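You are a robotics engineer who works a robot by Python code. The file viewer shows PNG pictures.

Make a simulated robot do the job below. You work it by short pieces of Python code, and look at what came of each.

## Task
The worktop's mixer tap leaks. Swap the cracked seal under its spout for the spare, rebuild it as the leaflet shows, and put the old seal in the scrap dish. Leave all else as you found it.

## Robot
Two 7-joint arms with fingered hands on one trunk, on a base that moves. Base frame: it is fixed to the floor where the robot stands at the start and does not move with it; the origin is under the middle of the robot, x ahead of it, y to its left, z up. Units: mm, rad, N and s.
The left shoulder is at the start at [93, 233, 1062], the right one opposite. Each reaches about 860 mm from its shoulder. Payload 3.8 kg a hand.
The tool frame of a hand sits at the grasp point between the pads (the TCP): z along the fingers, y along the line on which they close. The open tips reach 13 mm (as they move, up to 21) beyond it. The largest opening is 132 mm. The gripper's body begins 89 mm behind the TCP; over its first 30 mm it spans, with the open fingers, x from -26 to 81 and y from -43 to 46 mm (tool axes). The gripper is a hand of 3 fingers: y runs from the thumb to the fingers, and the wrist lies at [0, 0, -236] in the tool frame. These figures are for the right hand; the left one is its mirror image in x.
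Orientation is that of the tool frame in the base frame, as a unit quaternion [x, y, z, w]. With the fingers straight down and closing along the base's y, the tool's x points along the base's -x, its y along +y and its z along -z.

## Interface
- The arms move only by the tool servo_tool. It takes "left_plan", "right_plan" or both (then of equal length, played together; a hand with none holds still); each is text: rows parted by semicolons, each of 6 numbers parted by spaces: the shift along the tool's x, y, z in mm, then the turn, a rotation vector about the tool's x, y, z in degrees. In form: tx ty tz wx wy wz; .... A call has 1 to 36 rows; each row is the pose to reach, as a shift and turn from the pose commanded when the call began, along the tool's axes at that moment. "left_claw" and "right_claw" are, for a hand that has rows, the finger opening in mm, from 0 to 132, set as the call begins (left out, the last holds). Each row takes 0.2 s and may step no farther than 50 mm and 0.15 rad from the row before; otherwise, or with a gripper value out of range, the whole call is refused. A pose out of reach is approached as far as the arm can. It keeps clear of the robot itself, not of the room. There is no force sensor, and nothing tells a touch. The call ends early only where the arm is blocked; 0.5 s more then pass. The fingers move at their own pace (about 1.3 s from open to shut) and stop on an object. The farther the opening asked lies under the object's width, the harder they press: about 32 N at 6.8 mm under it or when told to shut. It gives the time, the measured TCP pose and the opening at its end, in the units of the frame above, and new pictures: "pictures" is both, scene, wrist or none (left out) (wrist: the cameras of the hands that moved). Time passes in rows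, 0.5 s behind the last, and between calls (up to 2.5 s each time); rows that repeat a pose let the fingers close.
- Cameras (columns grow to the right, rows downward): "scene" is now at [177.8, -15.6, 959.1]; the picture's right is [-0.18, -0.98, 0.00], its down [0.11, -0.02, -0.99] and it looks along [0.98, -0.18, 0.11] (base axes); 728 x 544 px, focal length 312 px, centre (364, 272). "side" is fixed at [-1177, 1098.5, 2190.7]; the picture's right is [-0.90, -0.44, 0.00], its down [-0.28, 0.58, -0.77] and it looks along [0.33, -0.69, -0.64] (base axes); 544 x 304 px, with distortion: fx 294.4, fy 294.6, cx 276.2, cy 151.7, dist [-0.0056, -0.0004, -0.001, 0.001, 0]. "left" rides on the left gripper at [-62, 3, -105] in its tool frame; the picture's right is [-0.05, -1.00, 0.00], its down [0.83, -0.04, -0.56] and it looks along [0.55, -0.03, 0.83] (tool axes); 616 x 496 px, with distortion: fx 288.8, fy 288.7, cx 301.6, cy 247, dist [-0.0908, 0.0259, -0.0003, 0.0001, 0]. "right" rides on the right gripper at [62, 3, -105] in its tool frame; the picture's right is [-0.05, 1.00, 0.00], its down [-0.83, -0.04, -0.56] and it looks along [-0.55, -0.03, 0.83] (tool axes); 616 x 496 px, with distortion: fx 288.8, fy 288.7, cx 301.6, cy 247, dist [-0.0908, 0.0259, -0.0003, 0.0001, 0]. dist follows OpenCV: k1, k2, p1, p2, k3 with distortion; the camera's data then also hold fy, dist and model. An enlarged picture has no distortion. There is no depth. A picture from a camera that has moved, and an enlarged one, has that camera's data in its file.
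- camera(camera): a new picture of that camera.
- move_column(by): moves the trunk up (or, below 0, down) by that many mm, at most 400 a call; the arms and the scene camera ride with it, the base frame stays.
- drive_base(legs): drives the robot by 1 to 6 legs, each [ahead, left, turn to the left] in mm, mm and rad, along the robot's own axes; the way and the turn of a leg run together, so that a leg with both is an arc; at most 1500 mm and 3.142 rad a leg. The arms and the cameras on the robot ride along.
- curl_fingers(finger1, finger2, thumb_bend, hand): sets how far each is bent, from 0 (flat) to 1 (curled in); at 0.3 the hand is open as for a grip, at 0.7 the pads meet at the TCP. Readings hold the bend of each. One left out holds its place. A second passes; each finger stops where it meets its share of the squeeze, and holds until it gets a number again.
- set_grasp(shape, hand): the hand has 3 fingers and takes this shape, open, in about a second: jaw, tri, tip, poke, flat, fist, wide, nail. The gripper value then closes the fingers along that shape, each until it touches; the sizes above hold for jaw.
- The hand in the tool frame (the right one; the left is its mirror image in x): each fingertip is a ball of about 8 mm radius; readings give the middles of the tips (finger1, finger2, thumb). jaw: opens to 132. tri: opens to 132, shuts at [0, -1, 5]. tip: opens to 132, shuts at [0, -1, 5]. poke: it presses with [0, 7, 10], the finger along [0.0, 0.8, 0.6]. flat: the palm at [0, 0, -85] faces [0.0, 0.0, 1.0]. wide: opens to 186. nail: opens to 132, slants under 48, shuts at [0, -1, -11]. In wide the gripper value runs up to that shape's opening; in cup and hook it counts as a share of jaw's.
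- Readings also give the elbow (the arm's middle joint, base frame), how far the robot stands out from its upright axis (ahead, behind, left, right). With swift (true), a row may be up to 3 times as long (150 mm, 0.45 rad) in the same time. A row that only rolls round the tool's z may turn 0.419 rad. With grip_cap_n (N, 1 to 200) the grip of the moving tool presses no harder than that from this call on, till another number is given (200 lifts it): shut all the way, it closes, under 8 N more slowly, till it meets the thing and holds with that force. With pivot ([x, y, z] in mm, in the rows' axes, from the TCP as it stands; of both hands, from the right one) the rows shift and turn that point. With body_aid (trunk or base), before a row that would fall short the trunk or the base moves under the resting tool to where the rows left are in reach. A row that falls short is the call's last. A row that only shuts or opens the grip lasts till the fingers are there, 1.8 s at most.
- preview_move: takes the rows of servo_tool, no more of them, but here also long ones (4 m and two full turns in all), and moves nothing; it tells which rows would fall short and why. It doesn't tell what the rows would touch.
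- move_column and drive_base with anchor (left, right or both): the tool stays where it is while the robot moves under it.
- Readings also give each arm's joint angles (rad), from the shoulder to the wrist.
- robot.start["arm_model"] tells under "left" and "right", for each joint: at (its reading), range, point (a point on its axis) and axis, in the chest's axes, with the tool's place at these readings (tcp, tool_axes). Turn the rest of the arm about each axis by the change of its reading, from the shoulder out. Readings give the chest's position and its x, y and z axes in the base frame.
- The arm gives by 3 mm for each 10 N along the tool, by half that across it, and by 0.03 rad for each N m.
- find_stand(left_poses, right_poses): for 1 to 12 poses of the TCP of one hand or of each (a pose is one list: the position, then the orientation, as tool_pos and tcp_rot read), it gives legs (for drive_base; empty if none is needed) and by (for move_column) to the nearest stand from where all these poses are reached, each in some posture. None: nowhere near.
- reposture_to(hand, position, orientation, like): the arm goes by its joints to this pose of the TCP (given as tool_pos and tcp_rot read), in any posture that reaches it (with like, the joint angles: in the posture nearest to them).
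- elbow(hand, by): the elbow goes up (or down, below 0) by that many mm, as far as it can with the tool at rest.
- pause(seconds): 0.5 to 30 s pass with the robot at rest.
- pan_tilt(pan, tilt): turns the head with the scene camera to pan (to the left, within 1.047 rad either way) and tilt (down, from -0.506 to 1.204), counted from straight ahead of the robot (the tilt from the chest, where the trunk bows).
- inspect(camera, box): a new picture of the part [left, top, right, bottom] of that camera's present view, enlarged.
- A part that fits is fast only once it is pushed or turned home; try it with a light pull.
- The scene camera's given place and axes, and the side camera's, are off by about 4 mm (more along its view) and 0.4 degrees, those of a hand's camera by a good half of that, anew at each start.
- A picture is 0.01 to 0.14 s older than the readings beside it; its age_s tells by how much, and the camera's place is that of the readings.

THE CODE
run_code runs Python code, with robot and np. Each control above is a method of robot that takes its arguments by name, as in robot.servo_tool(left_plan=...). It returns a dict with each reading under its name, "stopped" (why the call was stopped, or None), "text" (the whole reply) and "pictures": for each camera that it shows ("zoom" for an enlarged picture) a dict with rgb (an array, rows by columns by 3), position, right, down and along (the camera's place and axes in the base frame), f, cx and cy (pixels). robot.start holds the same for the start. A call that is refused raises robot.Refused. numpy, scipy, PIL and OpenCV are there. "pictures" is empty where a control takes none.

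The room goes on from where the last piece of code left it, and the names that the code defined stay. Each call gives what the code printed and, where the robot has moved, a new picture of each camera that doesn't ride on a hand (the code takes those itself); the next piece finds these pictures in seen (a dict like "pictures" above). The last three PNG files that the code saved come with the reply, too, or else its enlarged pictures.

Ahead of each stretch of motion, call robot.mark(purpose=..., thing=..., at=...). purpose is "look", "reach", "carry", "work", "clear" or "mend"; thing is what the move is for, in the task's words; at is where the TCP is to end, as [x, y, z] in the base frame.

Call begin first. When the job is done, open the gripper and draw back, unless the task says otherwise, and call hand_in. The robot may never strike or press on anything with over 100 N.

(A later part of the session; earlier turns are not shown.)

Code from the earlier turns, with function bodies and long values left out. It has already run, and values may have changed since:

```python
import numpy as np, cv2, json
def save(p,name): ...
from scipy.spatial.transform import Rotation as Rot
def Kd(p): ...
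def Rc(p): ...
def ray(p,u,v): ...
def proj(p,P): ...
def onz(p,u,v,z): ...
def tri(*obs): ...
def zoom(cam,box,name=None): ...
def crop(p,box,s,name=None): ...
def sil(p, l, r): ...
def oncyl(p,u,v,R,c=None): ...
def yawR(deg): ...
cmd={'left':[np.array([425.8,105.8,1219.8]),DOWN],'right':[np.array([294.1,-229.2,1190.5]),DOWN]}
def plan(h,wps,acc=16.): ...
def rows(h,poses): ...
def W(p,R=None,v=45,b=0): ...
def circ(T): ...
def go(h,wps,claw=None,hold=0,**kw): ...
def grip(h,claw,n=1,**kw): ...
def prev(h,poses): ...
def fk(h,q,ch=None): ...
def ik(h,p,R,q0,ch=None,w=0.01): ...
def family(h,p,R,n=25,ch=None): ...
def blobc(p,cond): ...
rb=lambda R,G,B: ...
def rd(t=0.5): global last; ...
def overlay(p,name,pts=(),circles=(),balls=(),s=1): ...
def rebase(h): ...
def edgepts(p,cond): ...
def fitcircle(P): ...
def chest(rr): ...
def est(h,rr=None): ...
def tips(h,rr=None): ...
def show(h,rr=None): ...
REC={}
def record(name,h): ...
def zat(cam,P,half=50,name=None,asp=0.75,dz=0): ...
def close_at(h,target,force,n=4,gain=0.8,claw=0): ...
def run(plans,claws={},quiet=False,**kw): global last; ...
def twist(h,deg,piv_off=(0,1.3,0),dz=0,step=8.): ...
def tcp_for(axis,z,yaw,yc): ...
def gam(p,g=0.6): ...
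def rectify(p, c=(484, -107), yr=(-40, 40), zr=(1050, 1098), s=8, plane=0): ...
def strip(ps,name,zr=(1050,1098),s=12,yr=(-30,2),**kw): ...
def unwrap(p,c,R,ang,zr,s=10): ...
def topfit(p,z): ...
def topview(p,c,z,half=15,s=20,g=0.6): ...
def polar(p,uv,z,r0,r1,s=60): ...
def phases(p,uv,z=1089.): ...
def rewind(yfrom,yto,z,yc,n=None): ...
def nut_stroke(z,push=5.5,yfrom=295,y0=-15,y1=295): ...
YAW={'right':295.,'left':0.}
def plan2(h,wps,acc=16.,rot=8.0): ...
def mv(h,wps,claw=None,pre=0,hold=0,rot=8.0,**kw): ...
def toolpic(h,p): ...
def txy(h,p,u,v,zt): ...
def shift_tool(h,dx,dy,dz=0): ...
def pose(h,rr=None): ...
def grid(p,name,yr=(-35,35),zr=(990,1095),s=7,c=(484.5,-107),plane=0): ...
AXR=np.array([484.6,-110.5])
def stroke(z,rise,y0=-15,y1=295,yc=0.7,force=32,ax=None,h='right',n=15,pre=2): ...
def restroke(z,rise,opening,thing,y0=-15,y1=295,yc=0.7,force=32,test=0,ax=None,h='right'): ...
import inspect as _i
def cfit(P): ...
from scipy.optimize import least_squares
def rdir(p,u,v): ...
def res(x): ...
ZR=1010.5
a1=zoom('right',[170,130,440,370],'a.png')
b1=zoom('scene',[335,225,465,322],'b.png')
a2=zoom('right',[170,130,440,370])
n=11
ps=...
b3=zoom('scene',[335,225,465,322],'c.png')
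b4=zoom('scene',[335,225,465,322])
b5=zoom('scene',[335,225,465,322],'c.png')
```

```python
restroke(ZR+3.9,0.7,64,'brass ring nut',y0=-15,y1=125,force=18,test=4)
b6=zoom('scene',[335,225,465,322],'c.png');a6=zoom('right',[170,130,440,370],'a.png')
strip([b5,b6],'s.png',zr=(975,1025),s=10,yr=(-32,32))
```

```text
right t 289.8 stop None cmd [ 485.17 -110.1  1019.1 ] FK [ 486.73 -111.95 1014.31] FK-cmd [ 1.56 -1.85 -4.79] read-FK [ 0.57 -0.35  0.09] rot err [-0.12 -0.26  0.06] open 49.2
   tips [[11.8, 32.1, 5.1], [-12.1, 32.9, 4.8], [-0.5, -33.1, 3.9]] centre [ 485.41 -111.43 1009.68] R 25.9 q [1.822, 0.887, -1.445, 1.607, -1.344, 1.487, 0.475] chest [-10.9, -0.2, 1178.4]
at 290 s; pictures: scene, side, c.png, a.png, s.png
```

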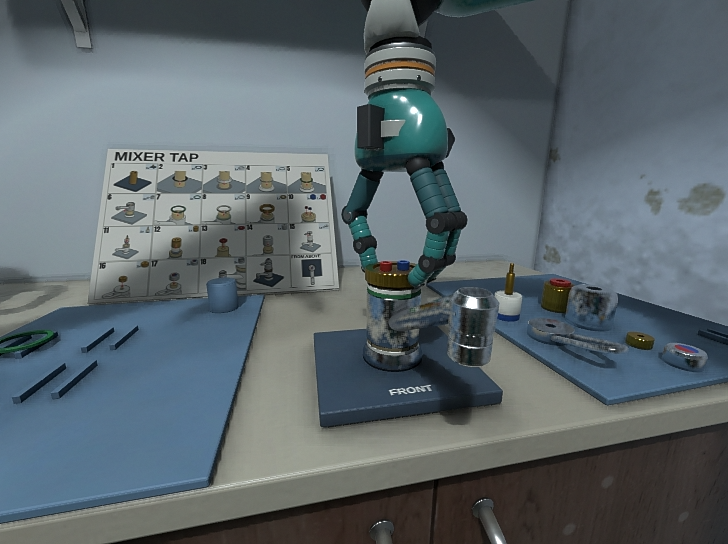

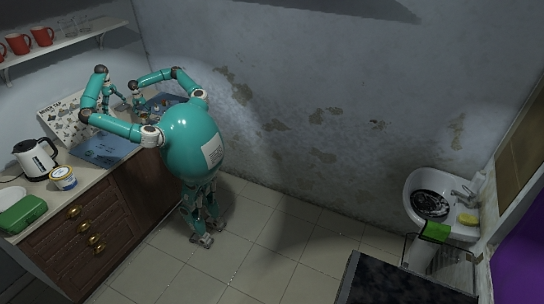

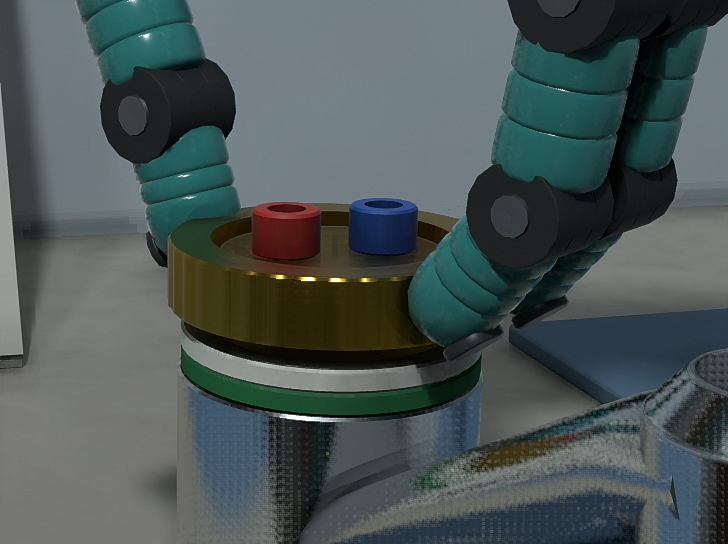

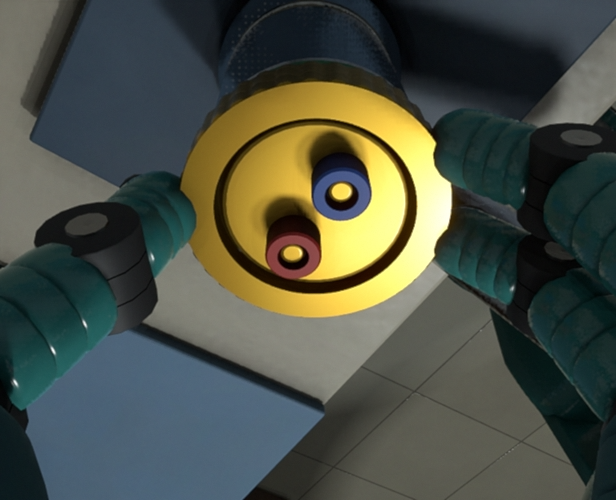

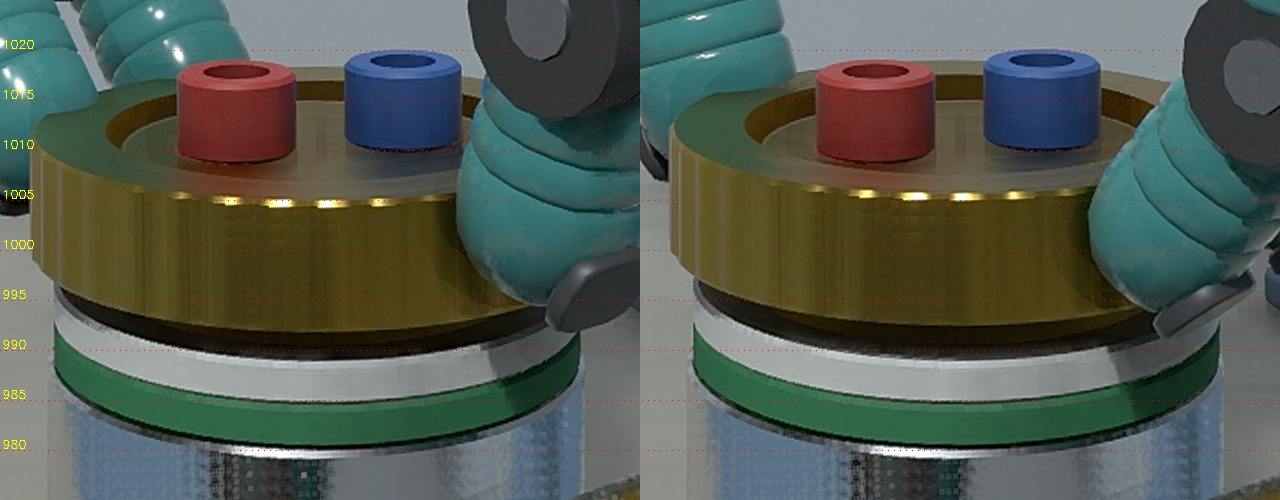

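```python
robot.mark(purpose='work',thing='brass ring nut',at=[AXR[0],AXR[1],1018])
ys=[125,133,153,176,199,222,245,268,286,295]
zs_=[1016.5]+[1016.3+0.8*(y-125)/170 for y in ys[1:]]
run({'right':[tcp_for(AXR,z,y,0.7) for y,z in zip(ys,zs_)]+[tcp_for(AXR,1018.5,295,0.7)]});YAW['right']=295
b7=zoom('scene',[335,225,465,322],'c.png');a7=zoom('right',[170,130,440,370],'a.png')
strip([b6,b7],'s.png',zr=(975,1025),s=10,yr=(-32,32))
```

```text
right t 292.3 stop None cmd [ 483.97 -110.8  1018.5 ] FK [ 483.06 -110.77 1016.88] FK-cmd [-0.91  0.02 -1.62] read-FK [1.94 0.57 0.02] rot err [0.23 0.29 0.1 ] open 49.3
   tips [[11.8, 32.1, 5.1], [-11.7, 34.1, 5.3], [-0.5, -33.1, 3.9]] centre [ 485.14 -112.72 1012.08] R 26.2 q [1.712, 0.869, -1.269, 1.609, -1.424, 1.602, -2.471] chest [-11.4, 0.1, 1178.0]
at 292 s; pictures: scene, side, c.png, a.png, s.png
```

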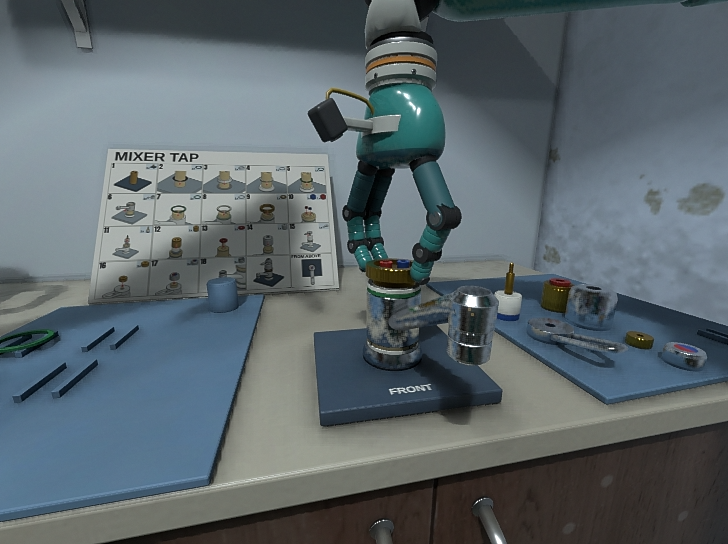

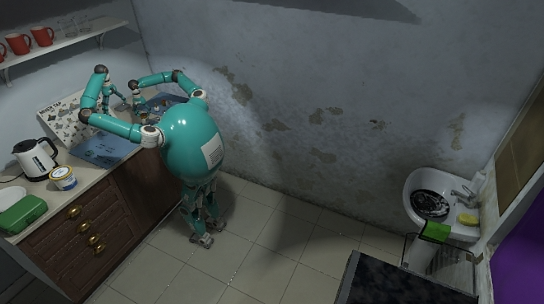

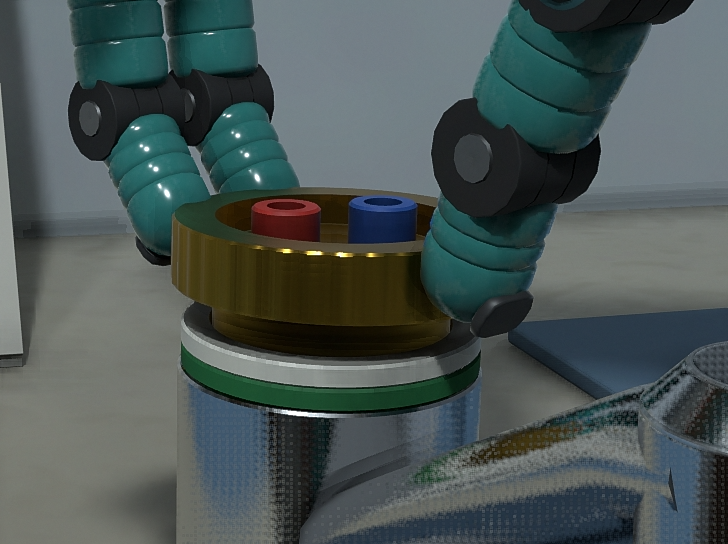

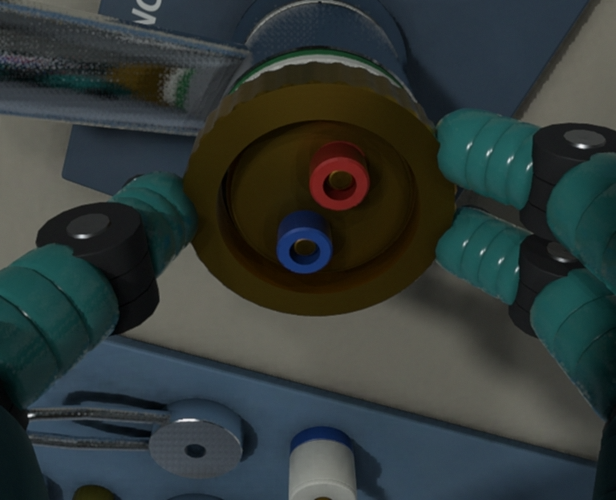

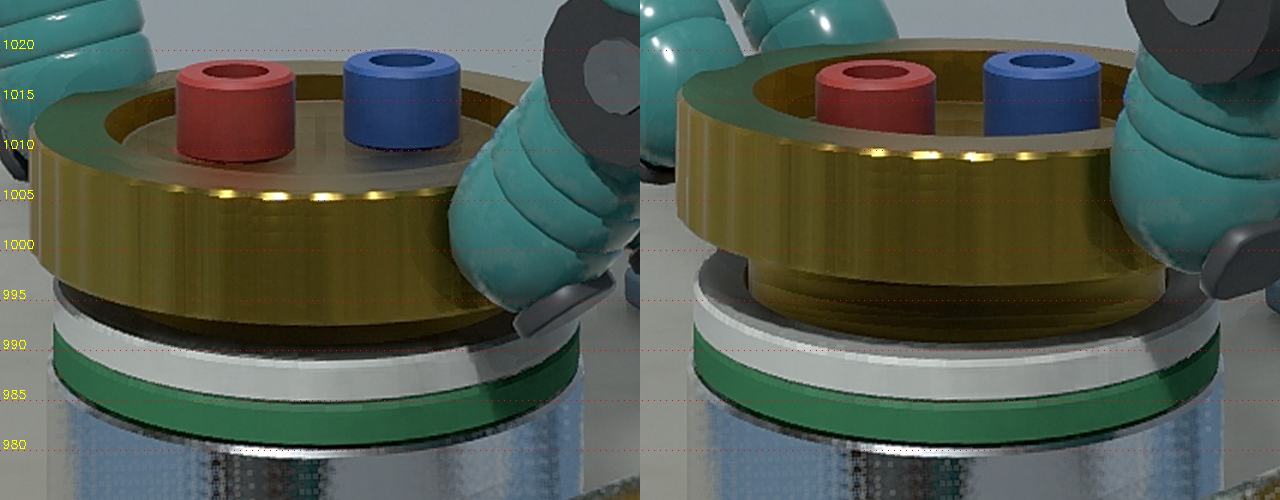

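```python
record('ring_free','right');REC['ring_free']['img']=a7
robot.mark(purpose='carry',thing='brass ring nut',at=[530,-500,923])
p0=cmd['right'][0].copy()
rr=mv('right',[(p0+[0.4,0.3,22],295,10,0)],grip_cap_n=14,pictures='wrist')
b=zoom('scene',[335,215,465,312],'c.png');a=zoom('right',[170,130,440,370],'a.png')
```

```text
right t 293.3 stop None cmd [ 484.37 -110.5  1040.5 ] FK [ 484.23 -110.28 1039.55] FK-cmd [-0.13  0.22 -0.95] read-FK [0.57 0.48 0.85] rot err [ 0.13  0.25 -0.02] open 49.0
   tips [[11.8, 32.1, 5.1], [-11.7, 34.1, 5.3], [-0.5, -33.1, 3.9]] centre [ 486.31 -112.24 1034.75] R 26.2 q [1.747, 0.871, -1.251, 1.59, -1.396, 1.641, -2.475] chest [-10.7, 0.1, 1177.7]
at 293 s; pictures: scene, side, c.png, a.png
```

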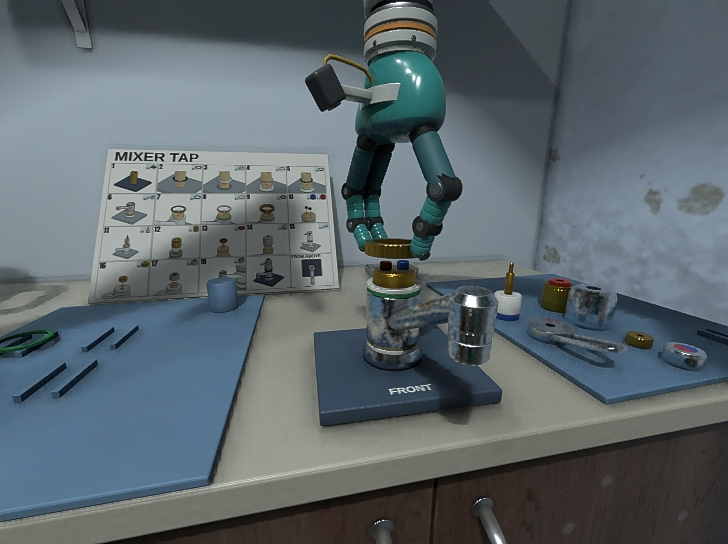

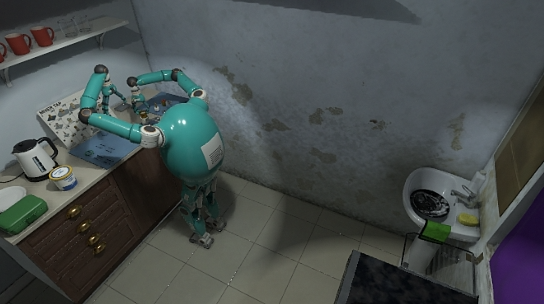

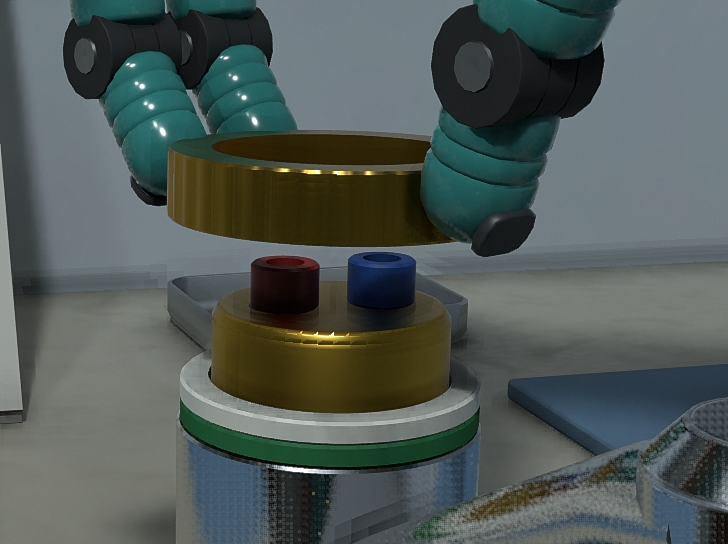

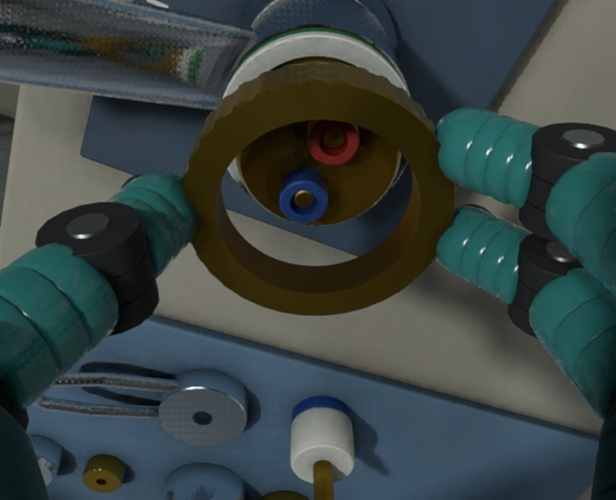

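```python
wps=[((490,-160,1043),290,45,30),((530,-505,1015),240,45,50),((530,-505,945),240,35,0)]
ps,_=plan2('right',wps);prev('right',ps)
rr=mv('right',wps,pictures='wrist')
pr=rr['pictures']['right'];save(pr,'a.png')
```

```text
right every row is in reach
right fingertips at the last pose, as now bent (base frame): [[563.0, -511.0, 940.0], [553.0, -532.0, 940.0], [501.0, -489.0, 941.0]]
right t 296.5 stop None cmd [ 530. -505.  945.] FK [ 529.46 -507.03  945.59] FK-cmd [-0.54 -2.03  0.59] read-FK [-0.16  1.53  0.51] rot err [-0.3  -0.24 -0.1 ] open 49.1
   tips [[11.8, 32.1, 5.1], [-11.7, 34.1, 5.3], [-0.5, -33.1, 3.9]] centre [ 529.06 -509.91  940.89] R 26.2 q [1.396, 1.307, -1.3, 1.063, -1.426, 1.461, -2.56] chest [-11.4, -1.4, 1178.8]
at 297 s; pictures: scene, side, a.png
```

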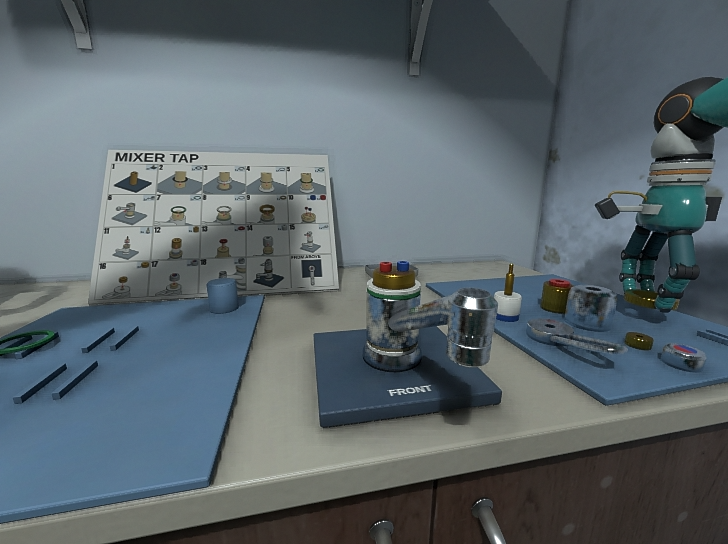

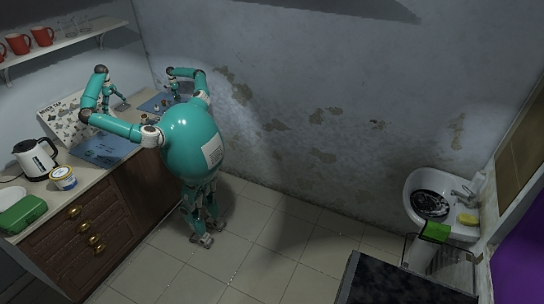

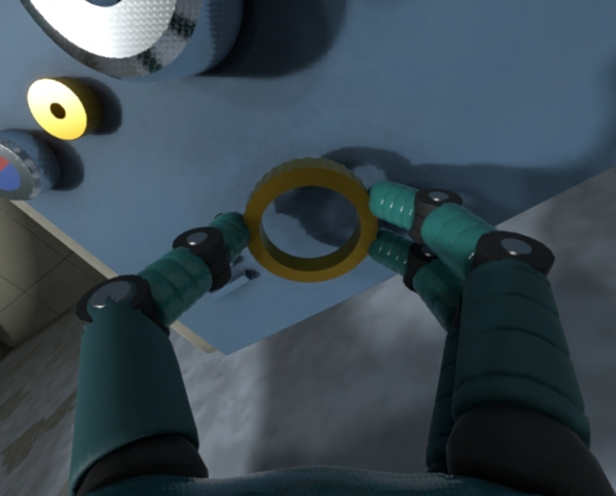

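```python
rr=mv('right',[((530,-505,920.8),240,10,0)],pictures='wrist')
record('ring_off','right');REC['ring_off']['img']=zoom('right',[170,130,440,370],'a.png')
zat('scene',[530,-505,920],40,'b.png')
```

```text
right t 297.5 stop None cmd [ 530.  -505.   920.8] FK [ 530.75 -507.55  922.49] FK-cmd [ 0.75 -2.55  1.69] read-FK [-0.25  1.25 -0.09] rot err [-0.36 -0.15 -0.16] open 49.1
   tips [[11.8, 32.1, 5.1], [-11.7, 34.1, 5.3], [-0.5, -33.1, 3.9]] centre [ 530.35 -510.43  917.78] R 26.2 q [1.36, 1.283, -1.304, 1.044, -1.431, 1.421, -2.566] chest [-11.4, -1.3, 1178.8]
at 297 s; pictures: scene, side, a.png, b.png
```

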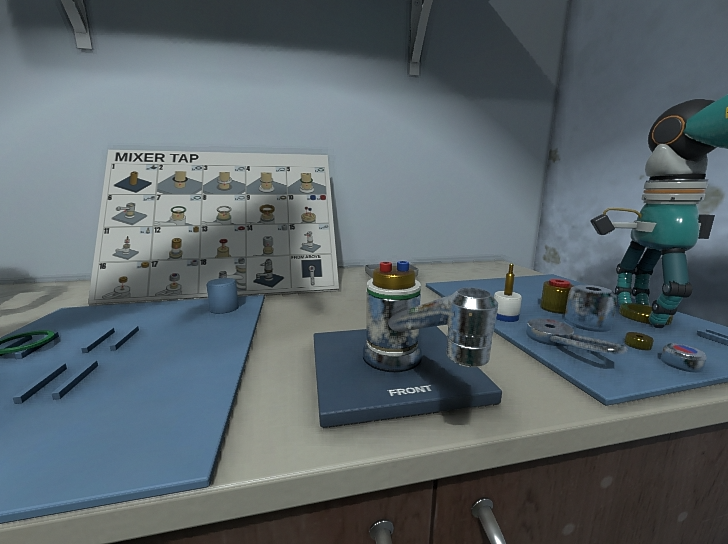

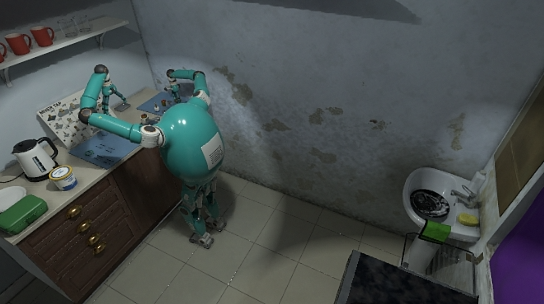

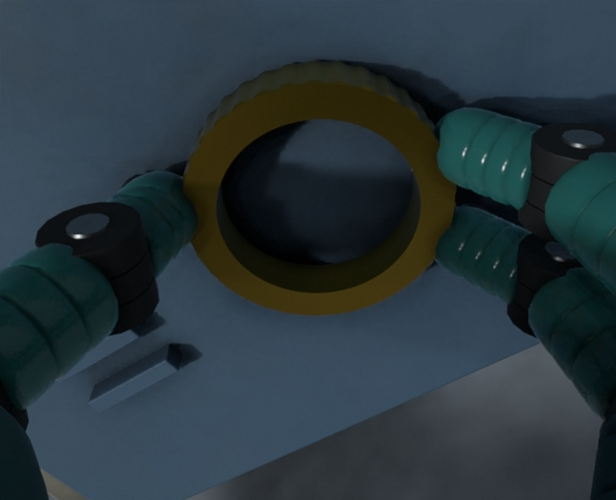

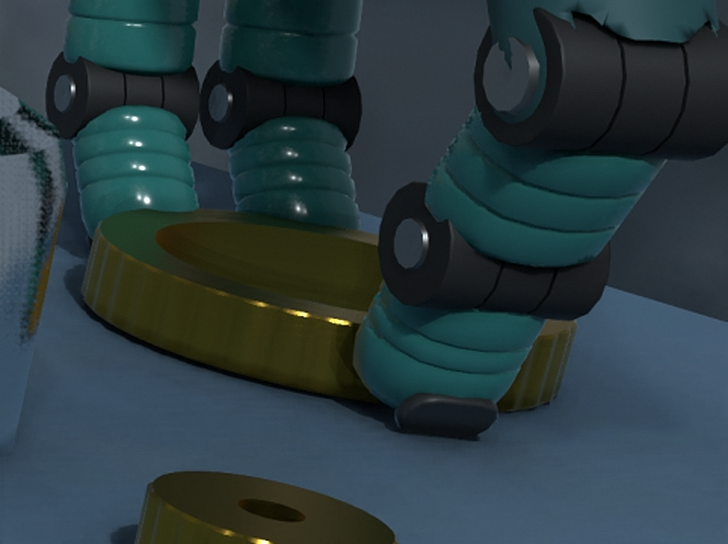

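```python
robot.mark(purpose='clear',thing='brass ring nut',at=[530,-505,950])
rr=run({'right':[(np.array([530,-505,z]),yawR(240)) for z in (922.3,923,926,934,950)]},{'right':66},pictures='wrist',quiet=True)
a=zoom('right',[170,100,440,340],'a.png');REC['ring_rest']=dict(img=a,fk=est('right'),cmd=cmd['right'][0].copy())
robot.mark(purpose='reach',thing='spout',at=[AXR[0],AXR[1],977])
p1,_=tcp_for(AXR,1030,184,0.7)
rr=mv('right',[((528,-500,1040),236,45,50),((p1[0],p1[1]-15,1062),184,45,25),(p1,184,20,0)],pictures='wrist')
a=zoom('right',[170,70,440,310],'b.png');b=zoom('scene',[335,225,505,352],'c.png')
```

```text
right t 302.1 stop None cmd [ 484.55 -109.8  1030.  ] FK [ 485.01 -112.26 1028.43] FK-cmd [ 0.46 -2.45 -1.57] read-FK [-0.81  1.66  0.77] rot err [-0.13 -0.06 -0.15] open 65.8
   tips [[12.6, 41.0, 4.5], [-12.1, 40.8, 6.1], [0.4, -41.9, 3.5]] centre [ 485.61 -112.65 1023.76] R 34.3 q [1.785, 0.881, -1.347, 1.6, -1.37, 1.567, -0.541] chest [-11.0, -1.3, 1178.4]
at 302 s; pictures: scene, side, a.png, b.png, c.png
```

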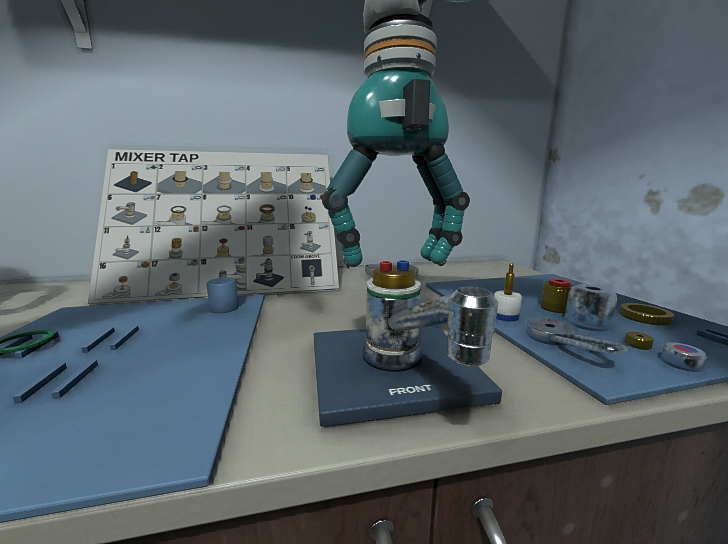

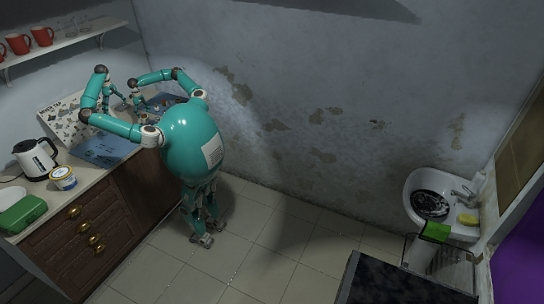

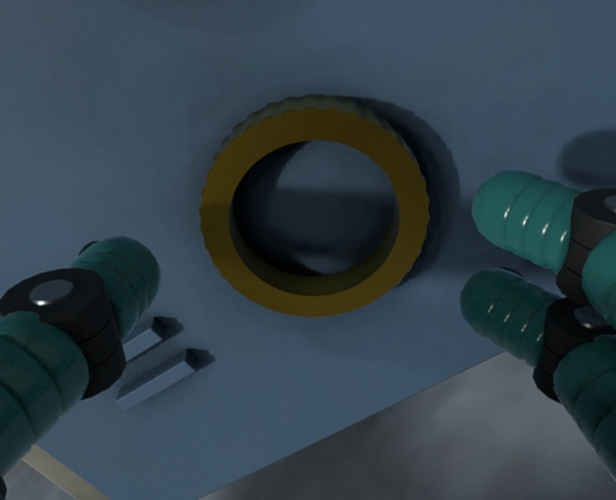

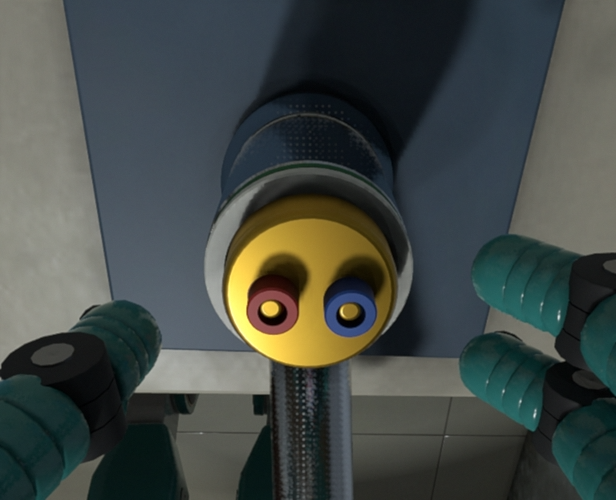

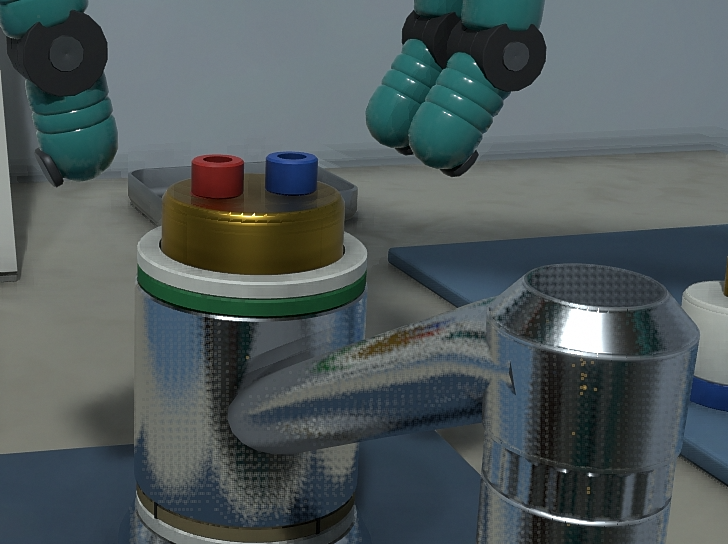

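```python
P,R=est('right')
c,r=cfit([txy('right',a,u,v,P[2]-997.6) for u,v in [(205,262),(413,262),(310,174),(232,203),(388,203)]]);print(c,r,P+R.apply([c[0],c[1],P[2]-997.6]))
q1=txy('right',a,272,311,P[2]-1019.5);q2=txy('right',a,350,313,P[2]-1019.5);m=(q1+q2)/2;print(q1,q2,m,P+R.apply(m))
pr=robot.camera(camera='right')['pictures']['right'];save(pr,'a.png')
hd=onz(b,597,286,1030);print(hd,np.degrees(np.arctan2(-(hd[1]+107),-(hd[0]-484.5))))
rp=REC['ring_rest'];P2,R2=rp['fk']
c,r=cfit([txy('right',rp['img'],u,v,P2[2]-919) for u,v in [(200,215),(429,210),(318,317),(315,110),(235,140)]]);print('ring nut rests',c,r,P2+R2.apply([c[0],c[1],P2[2]-919]),P2-rp['cmd'])
```

```text
[ 1.1  -0.06] 26.646358162699855 [ 486.13 -112.19  997.6 ]
[ 3.82 -8.42  8.93] [2.45 8.89 8.93] [3.13 0.24 8.93] [ 488.16 -112.3  1019.5 ]
[ 351.13 -112.55 1030.  ] 2.3839196213206066
ring nut rests [-1.55  1.18] 28.957632285873306 [ 531.23 -509.17  919.01] [ 0.89 -2.04 -0.58]
at 302 s; pictures: a.png
```

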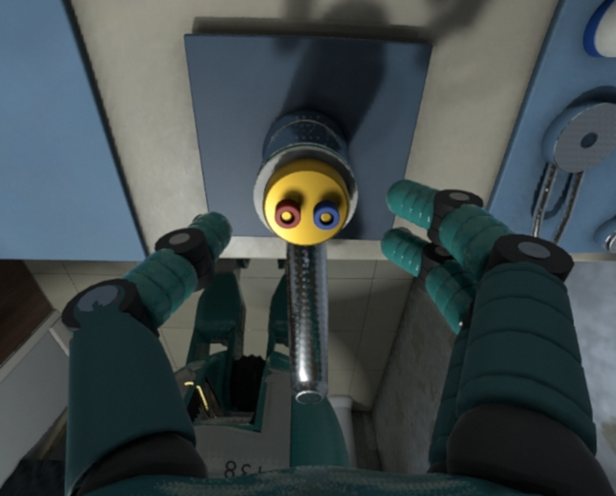

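```python
p=cmd['right'][0]+[0.7,0.5,0];p[2]=978
mv('right',[(p,184,25,0)],quiet=True)
rr=grip('right',0,grip_cap_n=30,pictures='wrist')
record('spout_on','right');REC['spout_on']['img']=zoom('right',[170,130,440,400],'a.png');bs0=zoom('scene',[335,245,505,372],'b.png');REC['spout_on']['scene']=bs0
robot.mark(purpose='carry',thing='spout',at=[p[0],p[1],1070])
rr=mv('right',[(p+[0,0,12],184,5,0)])
bs1=zoom('scene',[335,245,505,372],'c.png')
```

```text
right t 305.1 stop None cmd [ 485.25 -109.3   978.  ] FK [ 486.09 -112.38  975.61] FK-cmd [ 0.84 -3.08 -2.39] read-FK [-0.69  1.88 -0.51] rot err [-0.16 -0.13 -0.05] open 45.6
   tips [[11.3, 30.4, 5.4], [-11.5, 28.3, 5.4], [-0.6, -32.9, 4.6]] centre [ 488.71 -111.47  970.51] R 24.3 q [1.703, 0.86, -1.382, 1.62, -1.447, 1.487, -0.529] chest [-10.9, -1.1, 1178.4]
right t 306.1 stop None cmd [ 485.25 -109.3   990.  ] FK [ 486.41 -110.82  986.01] FK-cmd [ 1.16 -1.52 -3.99] read-FK [0.19 0.12 0.89] rot err [-0.27 -0.27 -0.2 ] open 45.6
   tips [[11.3, 30.4, 5.4], [-11.5, 28.3, 5.4], [-0.6, -32.9, 4.6]] centre [ 489.05 -109.92  980.92] R 24.3 q [1.735, 0.866, -1.395, 1.62, -1.422, 1.491, -0.527] chest [-10.3, -0.2, 1177.4]
at 306 s; pictures: scene, side, a.png, b.png, c.png
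```

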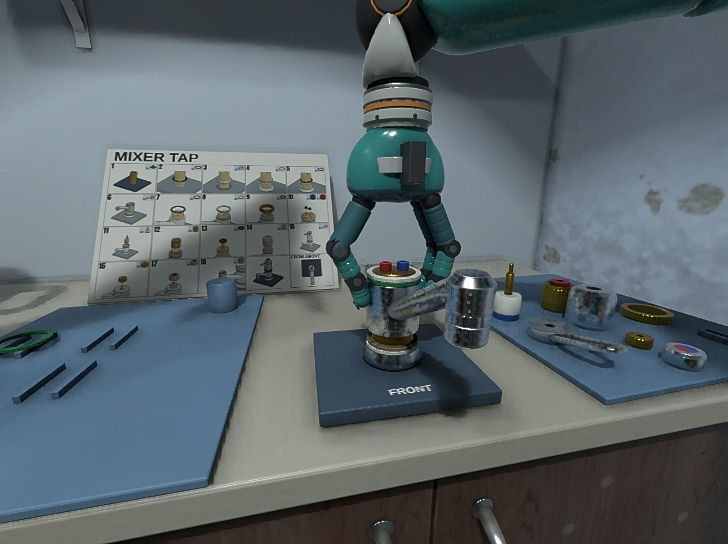

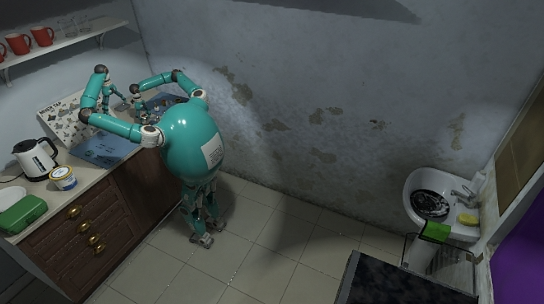

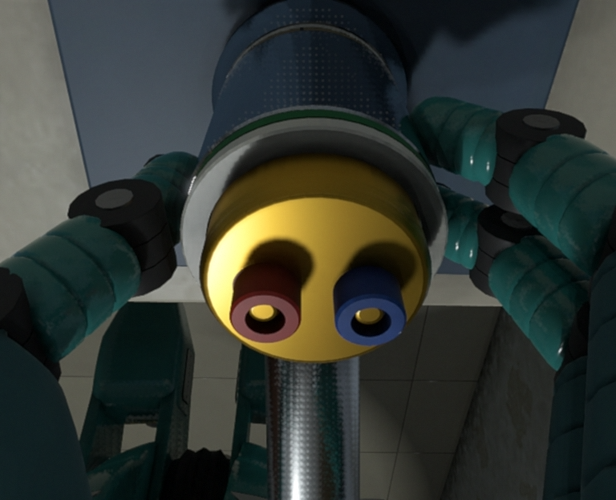

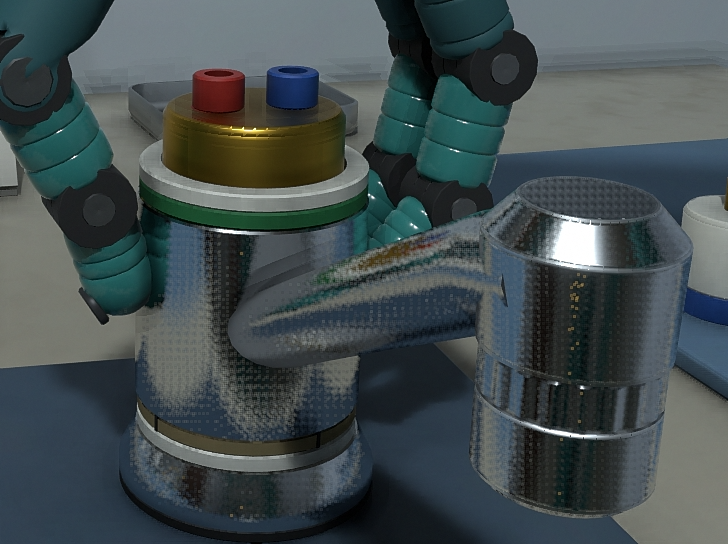

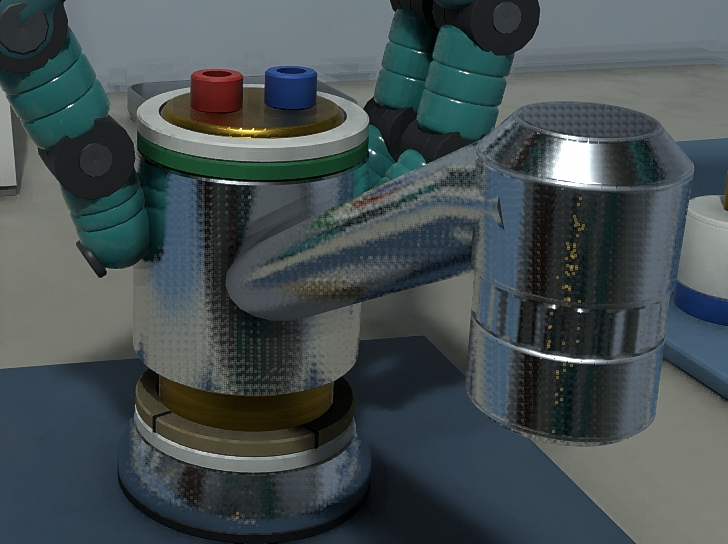

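```python
rr=mv('right',[(p+[0,0,95],184,10,0)],pictures='wrist')
record('spout_up','right');REC['spout_up']['img']=zoom('right',[170,130,440,400],'a.png')
bs2=zoom('scene',[335,175,525,317],'c.png');REC['spout_up']['scene']=bs2
save(rr['pictures']['right'],'b.png')
```

```text
right t 308.1 stop None cmd [ 485.25 -109.3  1073.  ] FK [ 485.87 -109.64 1071.85] FK-cmd [ 0.62 -0.34 -1.15] read-FK [-0.27  0.04  0.75] rot err [ 0.04 -0.28 -0.07] open 45.6
   tips [[11.3, 30.4, 5.4], [-12.2, 29.4, 6.0], [0.0, -32.1, 4.5]] centre [ 486.72 -109.61 1066.54] R 24.1 q [1.854, 0.888, -1.319, 1.56, -1.314, 1.634, -0.56] chest [-10.7, 0.2, 1177.4]
at 308 s; pictures: scene, side, a.png, c.png, b.png
```

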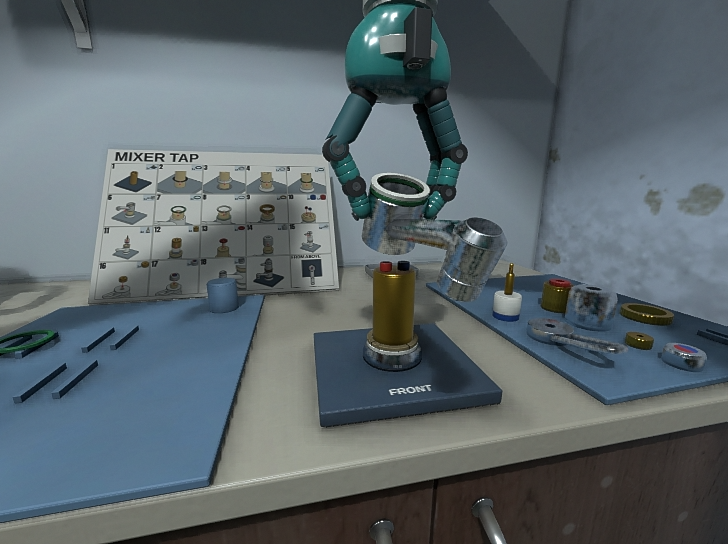

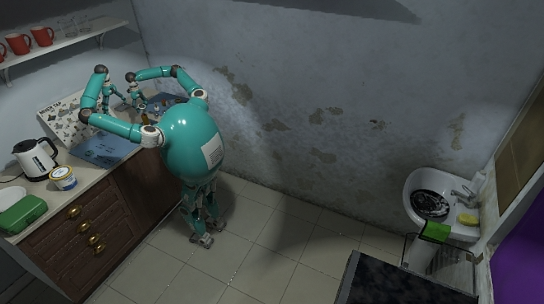

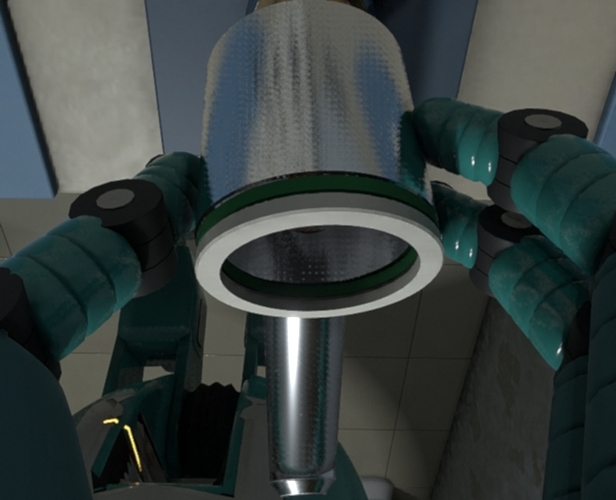

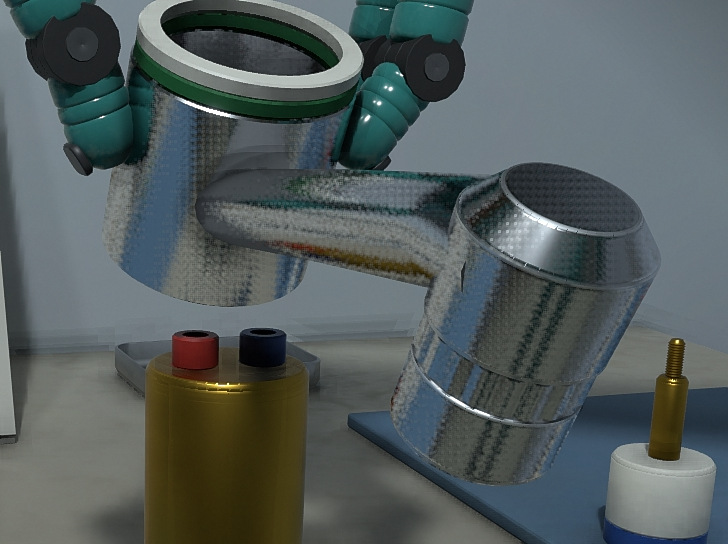

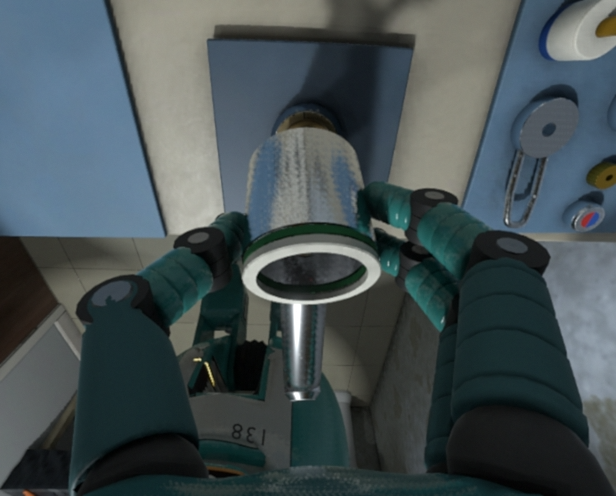

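```python
a=zoom('right',[170,130,440,400],'a.png');b=zoom('scene',[335,155,525,317],'c.png')
rr=robot.camera(camera='left');save(rr['pictures']['left'],'b.png');print(rr['t'],rr['right_fingertips'],rr['right_opening'])
```

```text
Traceback (most recent call last):
  File "code127", line 2, in <module>
    rr=robot.camera(camera='left');save(rr['pictures']['left'],'b.png');print(rr['t'],rr['right_fingertips'],rr['right_opening'])
                                                                              ~~^^^^^
KeyError: 't'
at 308 s; pictures: a.png, c.png, b.png
```

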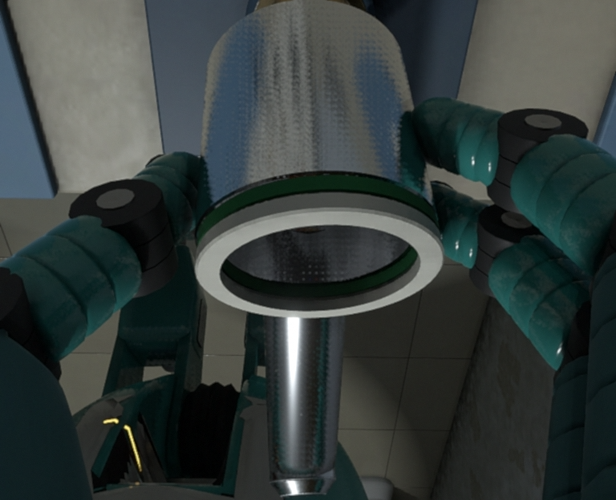

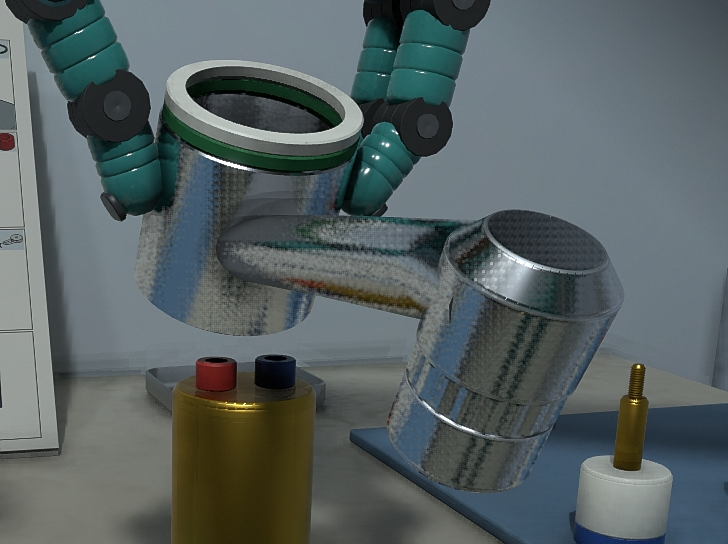

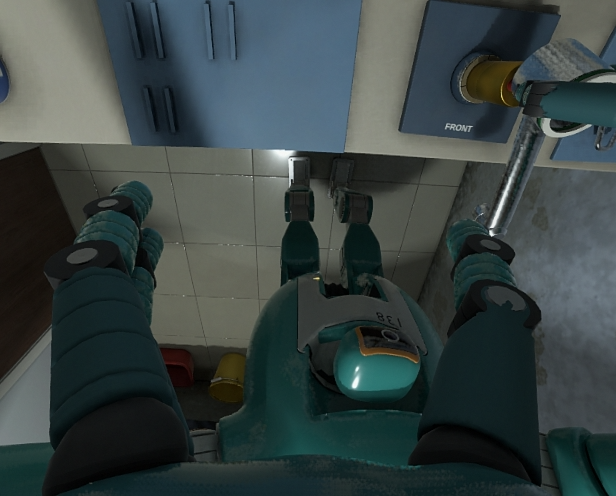

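```python
am=robot.start['arm_model']['right'];print([ (j['range']) for j in (am['joints'] if 'joints' in am else am)] if True else 0)
a2=zoom('right',[230,215,395,325],'a.png');b2=zoom('scene',[355,165,445,262],'c.png')
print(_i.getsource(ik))
```

```text
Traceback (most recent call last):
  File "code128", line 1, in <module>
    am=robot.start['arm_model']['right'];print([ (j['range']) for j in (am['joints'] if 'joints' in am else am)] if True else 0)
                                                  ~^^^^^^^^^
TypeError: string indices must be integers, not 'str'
at 308 s; pictures: none, as the robot has not moved
```

```python
print(robot.start['arm_model']['right'])
a2=zoom('right',[230,215,395,325],'a.png');b2=zoom('scene',[355,165,455,265],'c.png')
```

```text
{'at': [0.72798, 2.40122, 0.46653, 2.17485, -0.55379, 1.56748, 2.496], 'range': [[-1.15192, 2.96706], [-0.40143, 2.56563], [-2.56563, 2.56563], [0.03491, 2.51327], [-2.86234, 2.86234], [-2.00713, 2.00713], [-3.00197, 3.00197]], 'point': [[20.0, -173.9, 0.0], [33.6, -241.4, 4.9], [1.0, -310.3, 64.5], [-62.9, -456.9, 226.4], [-14.0, -390.2, 282.1], [92.8, -228.6, 340.8], [119.5, -228.6, 292.7]], 'axis': [[0.0, -0.9553, 0.2955], [-0.7465, -0.1966, -0.6357], [-0.3367, -0.7124, 0.6157], [-0.8484, 0.5132, 0.1299], [0.5275, 0.7986, 0.2899], [-0.6979, 0.6019, -0.3882], [0.4863, 0.0002, -0.8738]], 'slides': [False, False, False, False, False, False, False], 'tcp': [207.7, -228.5, 134.2], 'tool_axes': [[-0.8738, 0.0002, -0.4863], [0.0001, 1.0, 0.0003], [0.4863, 0.0002, -0.8738]]}
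at 308 s; pictures: a.png, c.png
```

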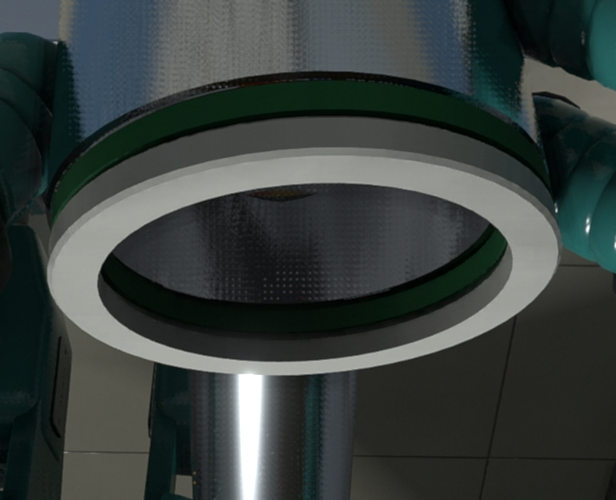

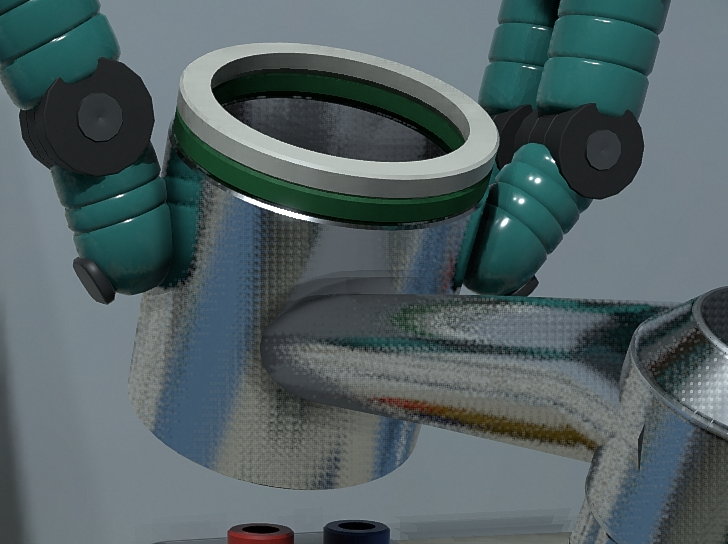

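```python
def rays(p,uv):
    K,d=Kd(p);x=cv2.undistortPoints(np.array(uv,float).reshape(-1,1,2),K,d).reshape(-1,2)
    w=np.c_[x,np.ones(len(x))]@Rc(p).T;return np.array(p['position'],float),w/np.linalg.norm(w,axis=1)[:,None]
def nvec(a,b): return Rot.from_rotvec([a,b,0],degrees=True).apply([0,0,1.])
def circres(p,uv,c,n,r):
    o,w=rays(p,uv);t=((c-o)@n)/(w@n);X=o+w*t[:,None];d=X-c;rr=np.linalg.norm(d,axis=1);Y=c+d*(r/rr)[:,None]
    return np.sign(rr-r)*np.linalg.norm(proj(p,Y)-np.array(uv),axis=1)
def whitecont(p,thr,seed):
    g=cv2.GaussianBlur(p['rgb'],(0,0),0.8).min(2);m=(g>thr).astype(np.uint8)
    n,lab=cv2.connectedComponents(m);m=(lab==lab[seed[1],seed[0]]).astype(np.uint8)
    cs,_=cv2.findContours(m,cv2.RETR_CCOMP,cv2.CHAIN_APPROX_NONE);cs=sorted(cs,key=len,reverse=True);return [c[:,0,:].astype(float) for c in cs[:2]]
print(a2['rgb'][170,300],a2['rgb'][135,300],a2['rgb'][345,300],b2['rgb'][165,380],b2['rgb'][190,380],b2['rgb'][30,300])
ca=whitecont(a2,105,(300,170));print([len(c) for c in ca])
ta=toolpic('right',a2)
ui=ca[1][::6];uo=ca[0][::6]
def f(x): return np.r_[circres(ta,ui,x[:3],nvec(*x[3:5]),x[5]),circres(ta,uo,x[:3],nvec(*x[3:5]),26.3)]
s=least_squares(f,[-8,0,-20,0,25,21.2],loss='soft_l1');print(s.x,np.median(np.abs(s.fun)))
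P,R=est('right');cW=P+R.apply(s.x[:3]);nW=-R.apply(nvec(*s.x[3:5]));print(cW,nW)
ui2=[(211,85),(240,60),(290,55),(360,67),(430,96),(470,137),(440,160),(380,161),(300,143),(235,113)]
f2=lambda x:circres(b2,ui2,x[:3],nvec(*x[3:5]),s.x[5])
s2=least_squares(f2,np.r_[cW,0,-25]);print(s2.x,nvec(*s2.x[3:5]),s2.fun)
```

```text
[157 160 154] [69 72 69] [37 38 36] [183 189 186] [73 79 78] [123 135 144]
[1360, 906]
[ -9.41   1.03 -19.22   1.11  24.32  21.44] 1.9788668713228357
[ 476.46 -111.33 1091.01] [-0.41 -0.05  0.91]
[ 474.87 -107.9  1090.32    6.1   -23.18] [-0.39 -0.1   0.91] [ 0.8  -1.79  1.84  1.1  -0.98  0.19  0.37 -0.28 -0.98  0.17]
at 308 s; pictures: none, as the robot has not moved
```

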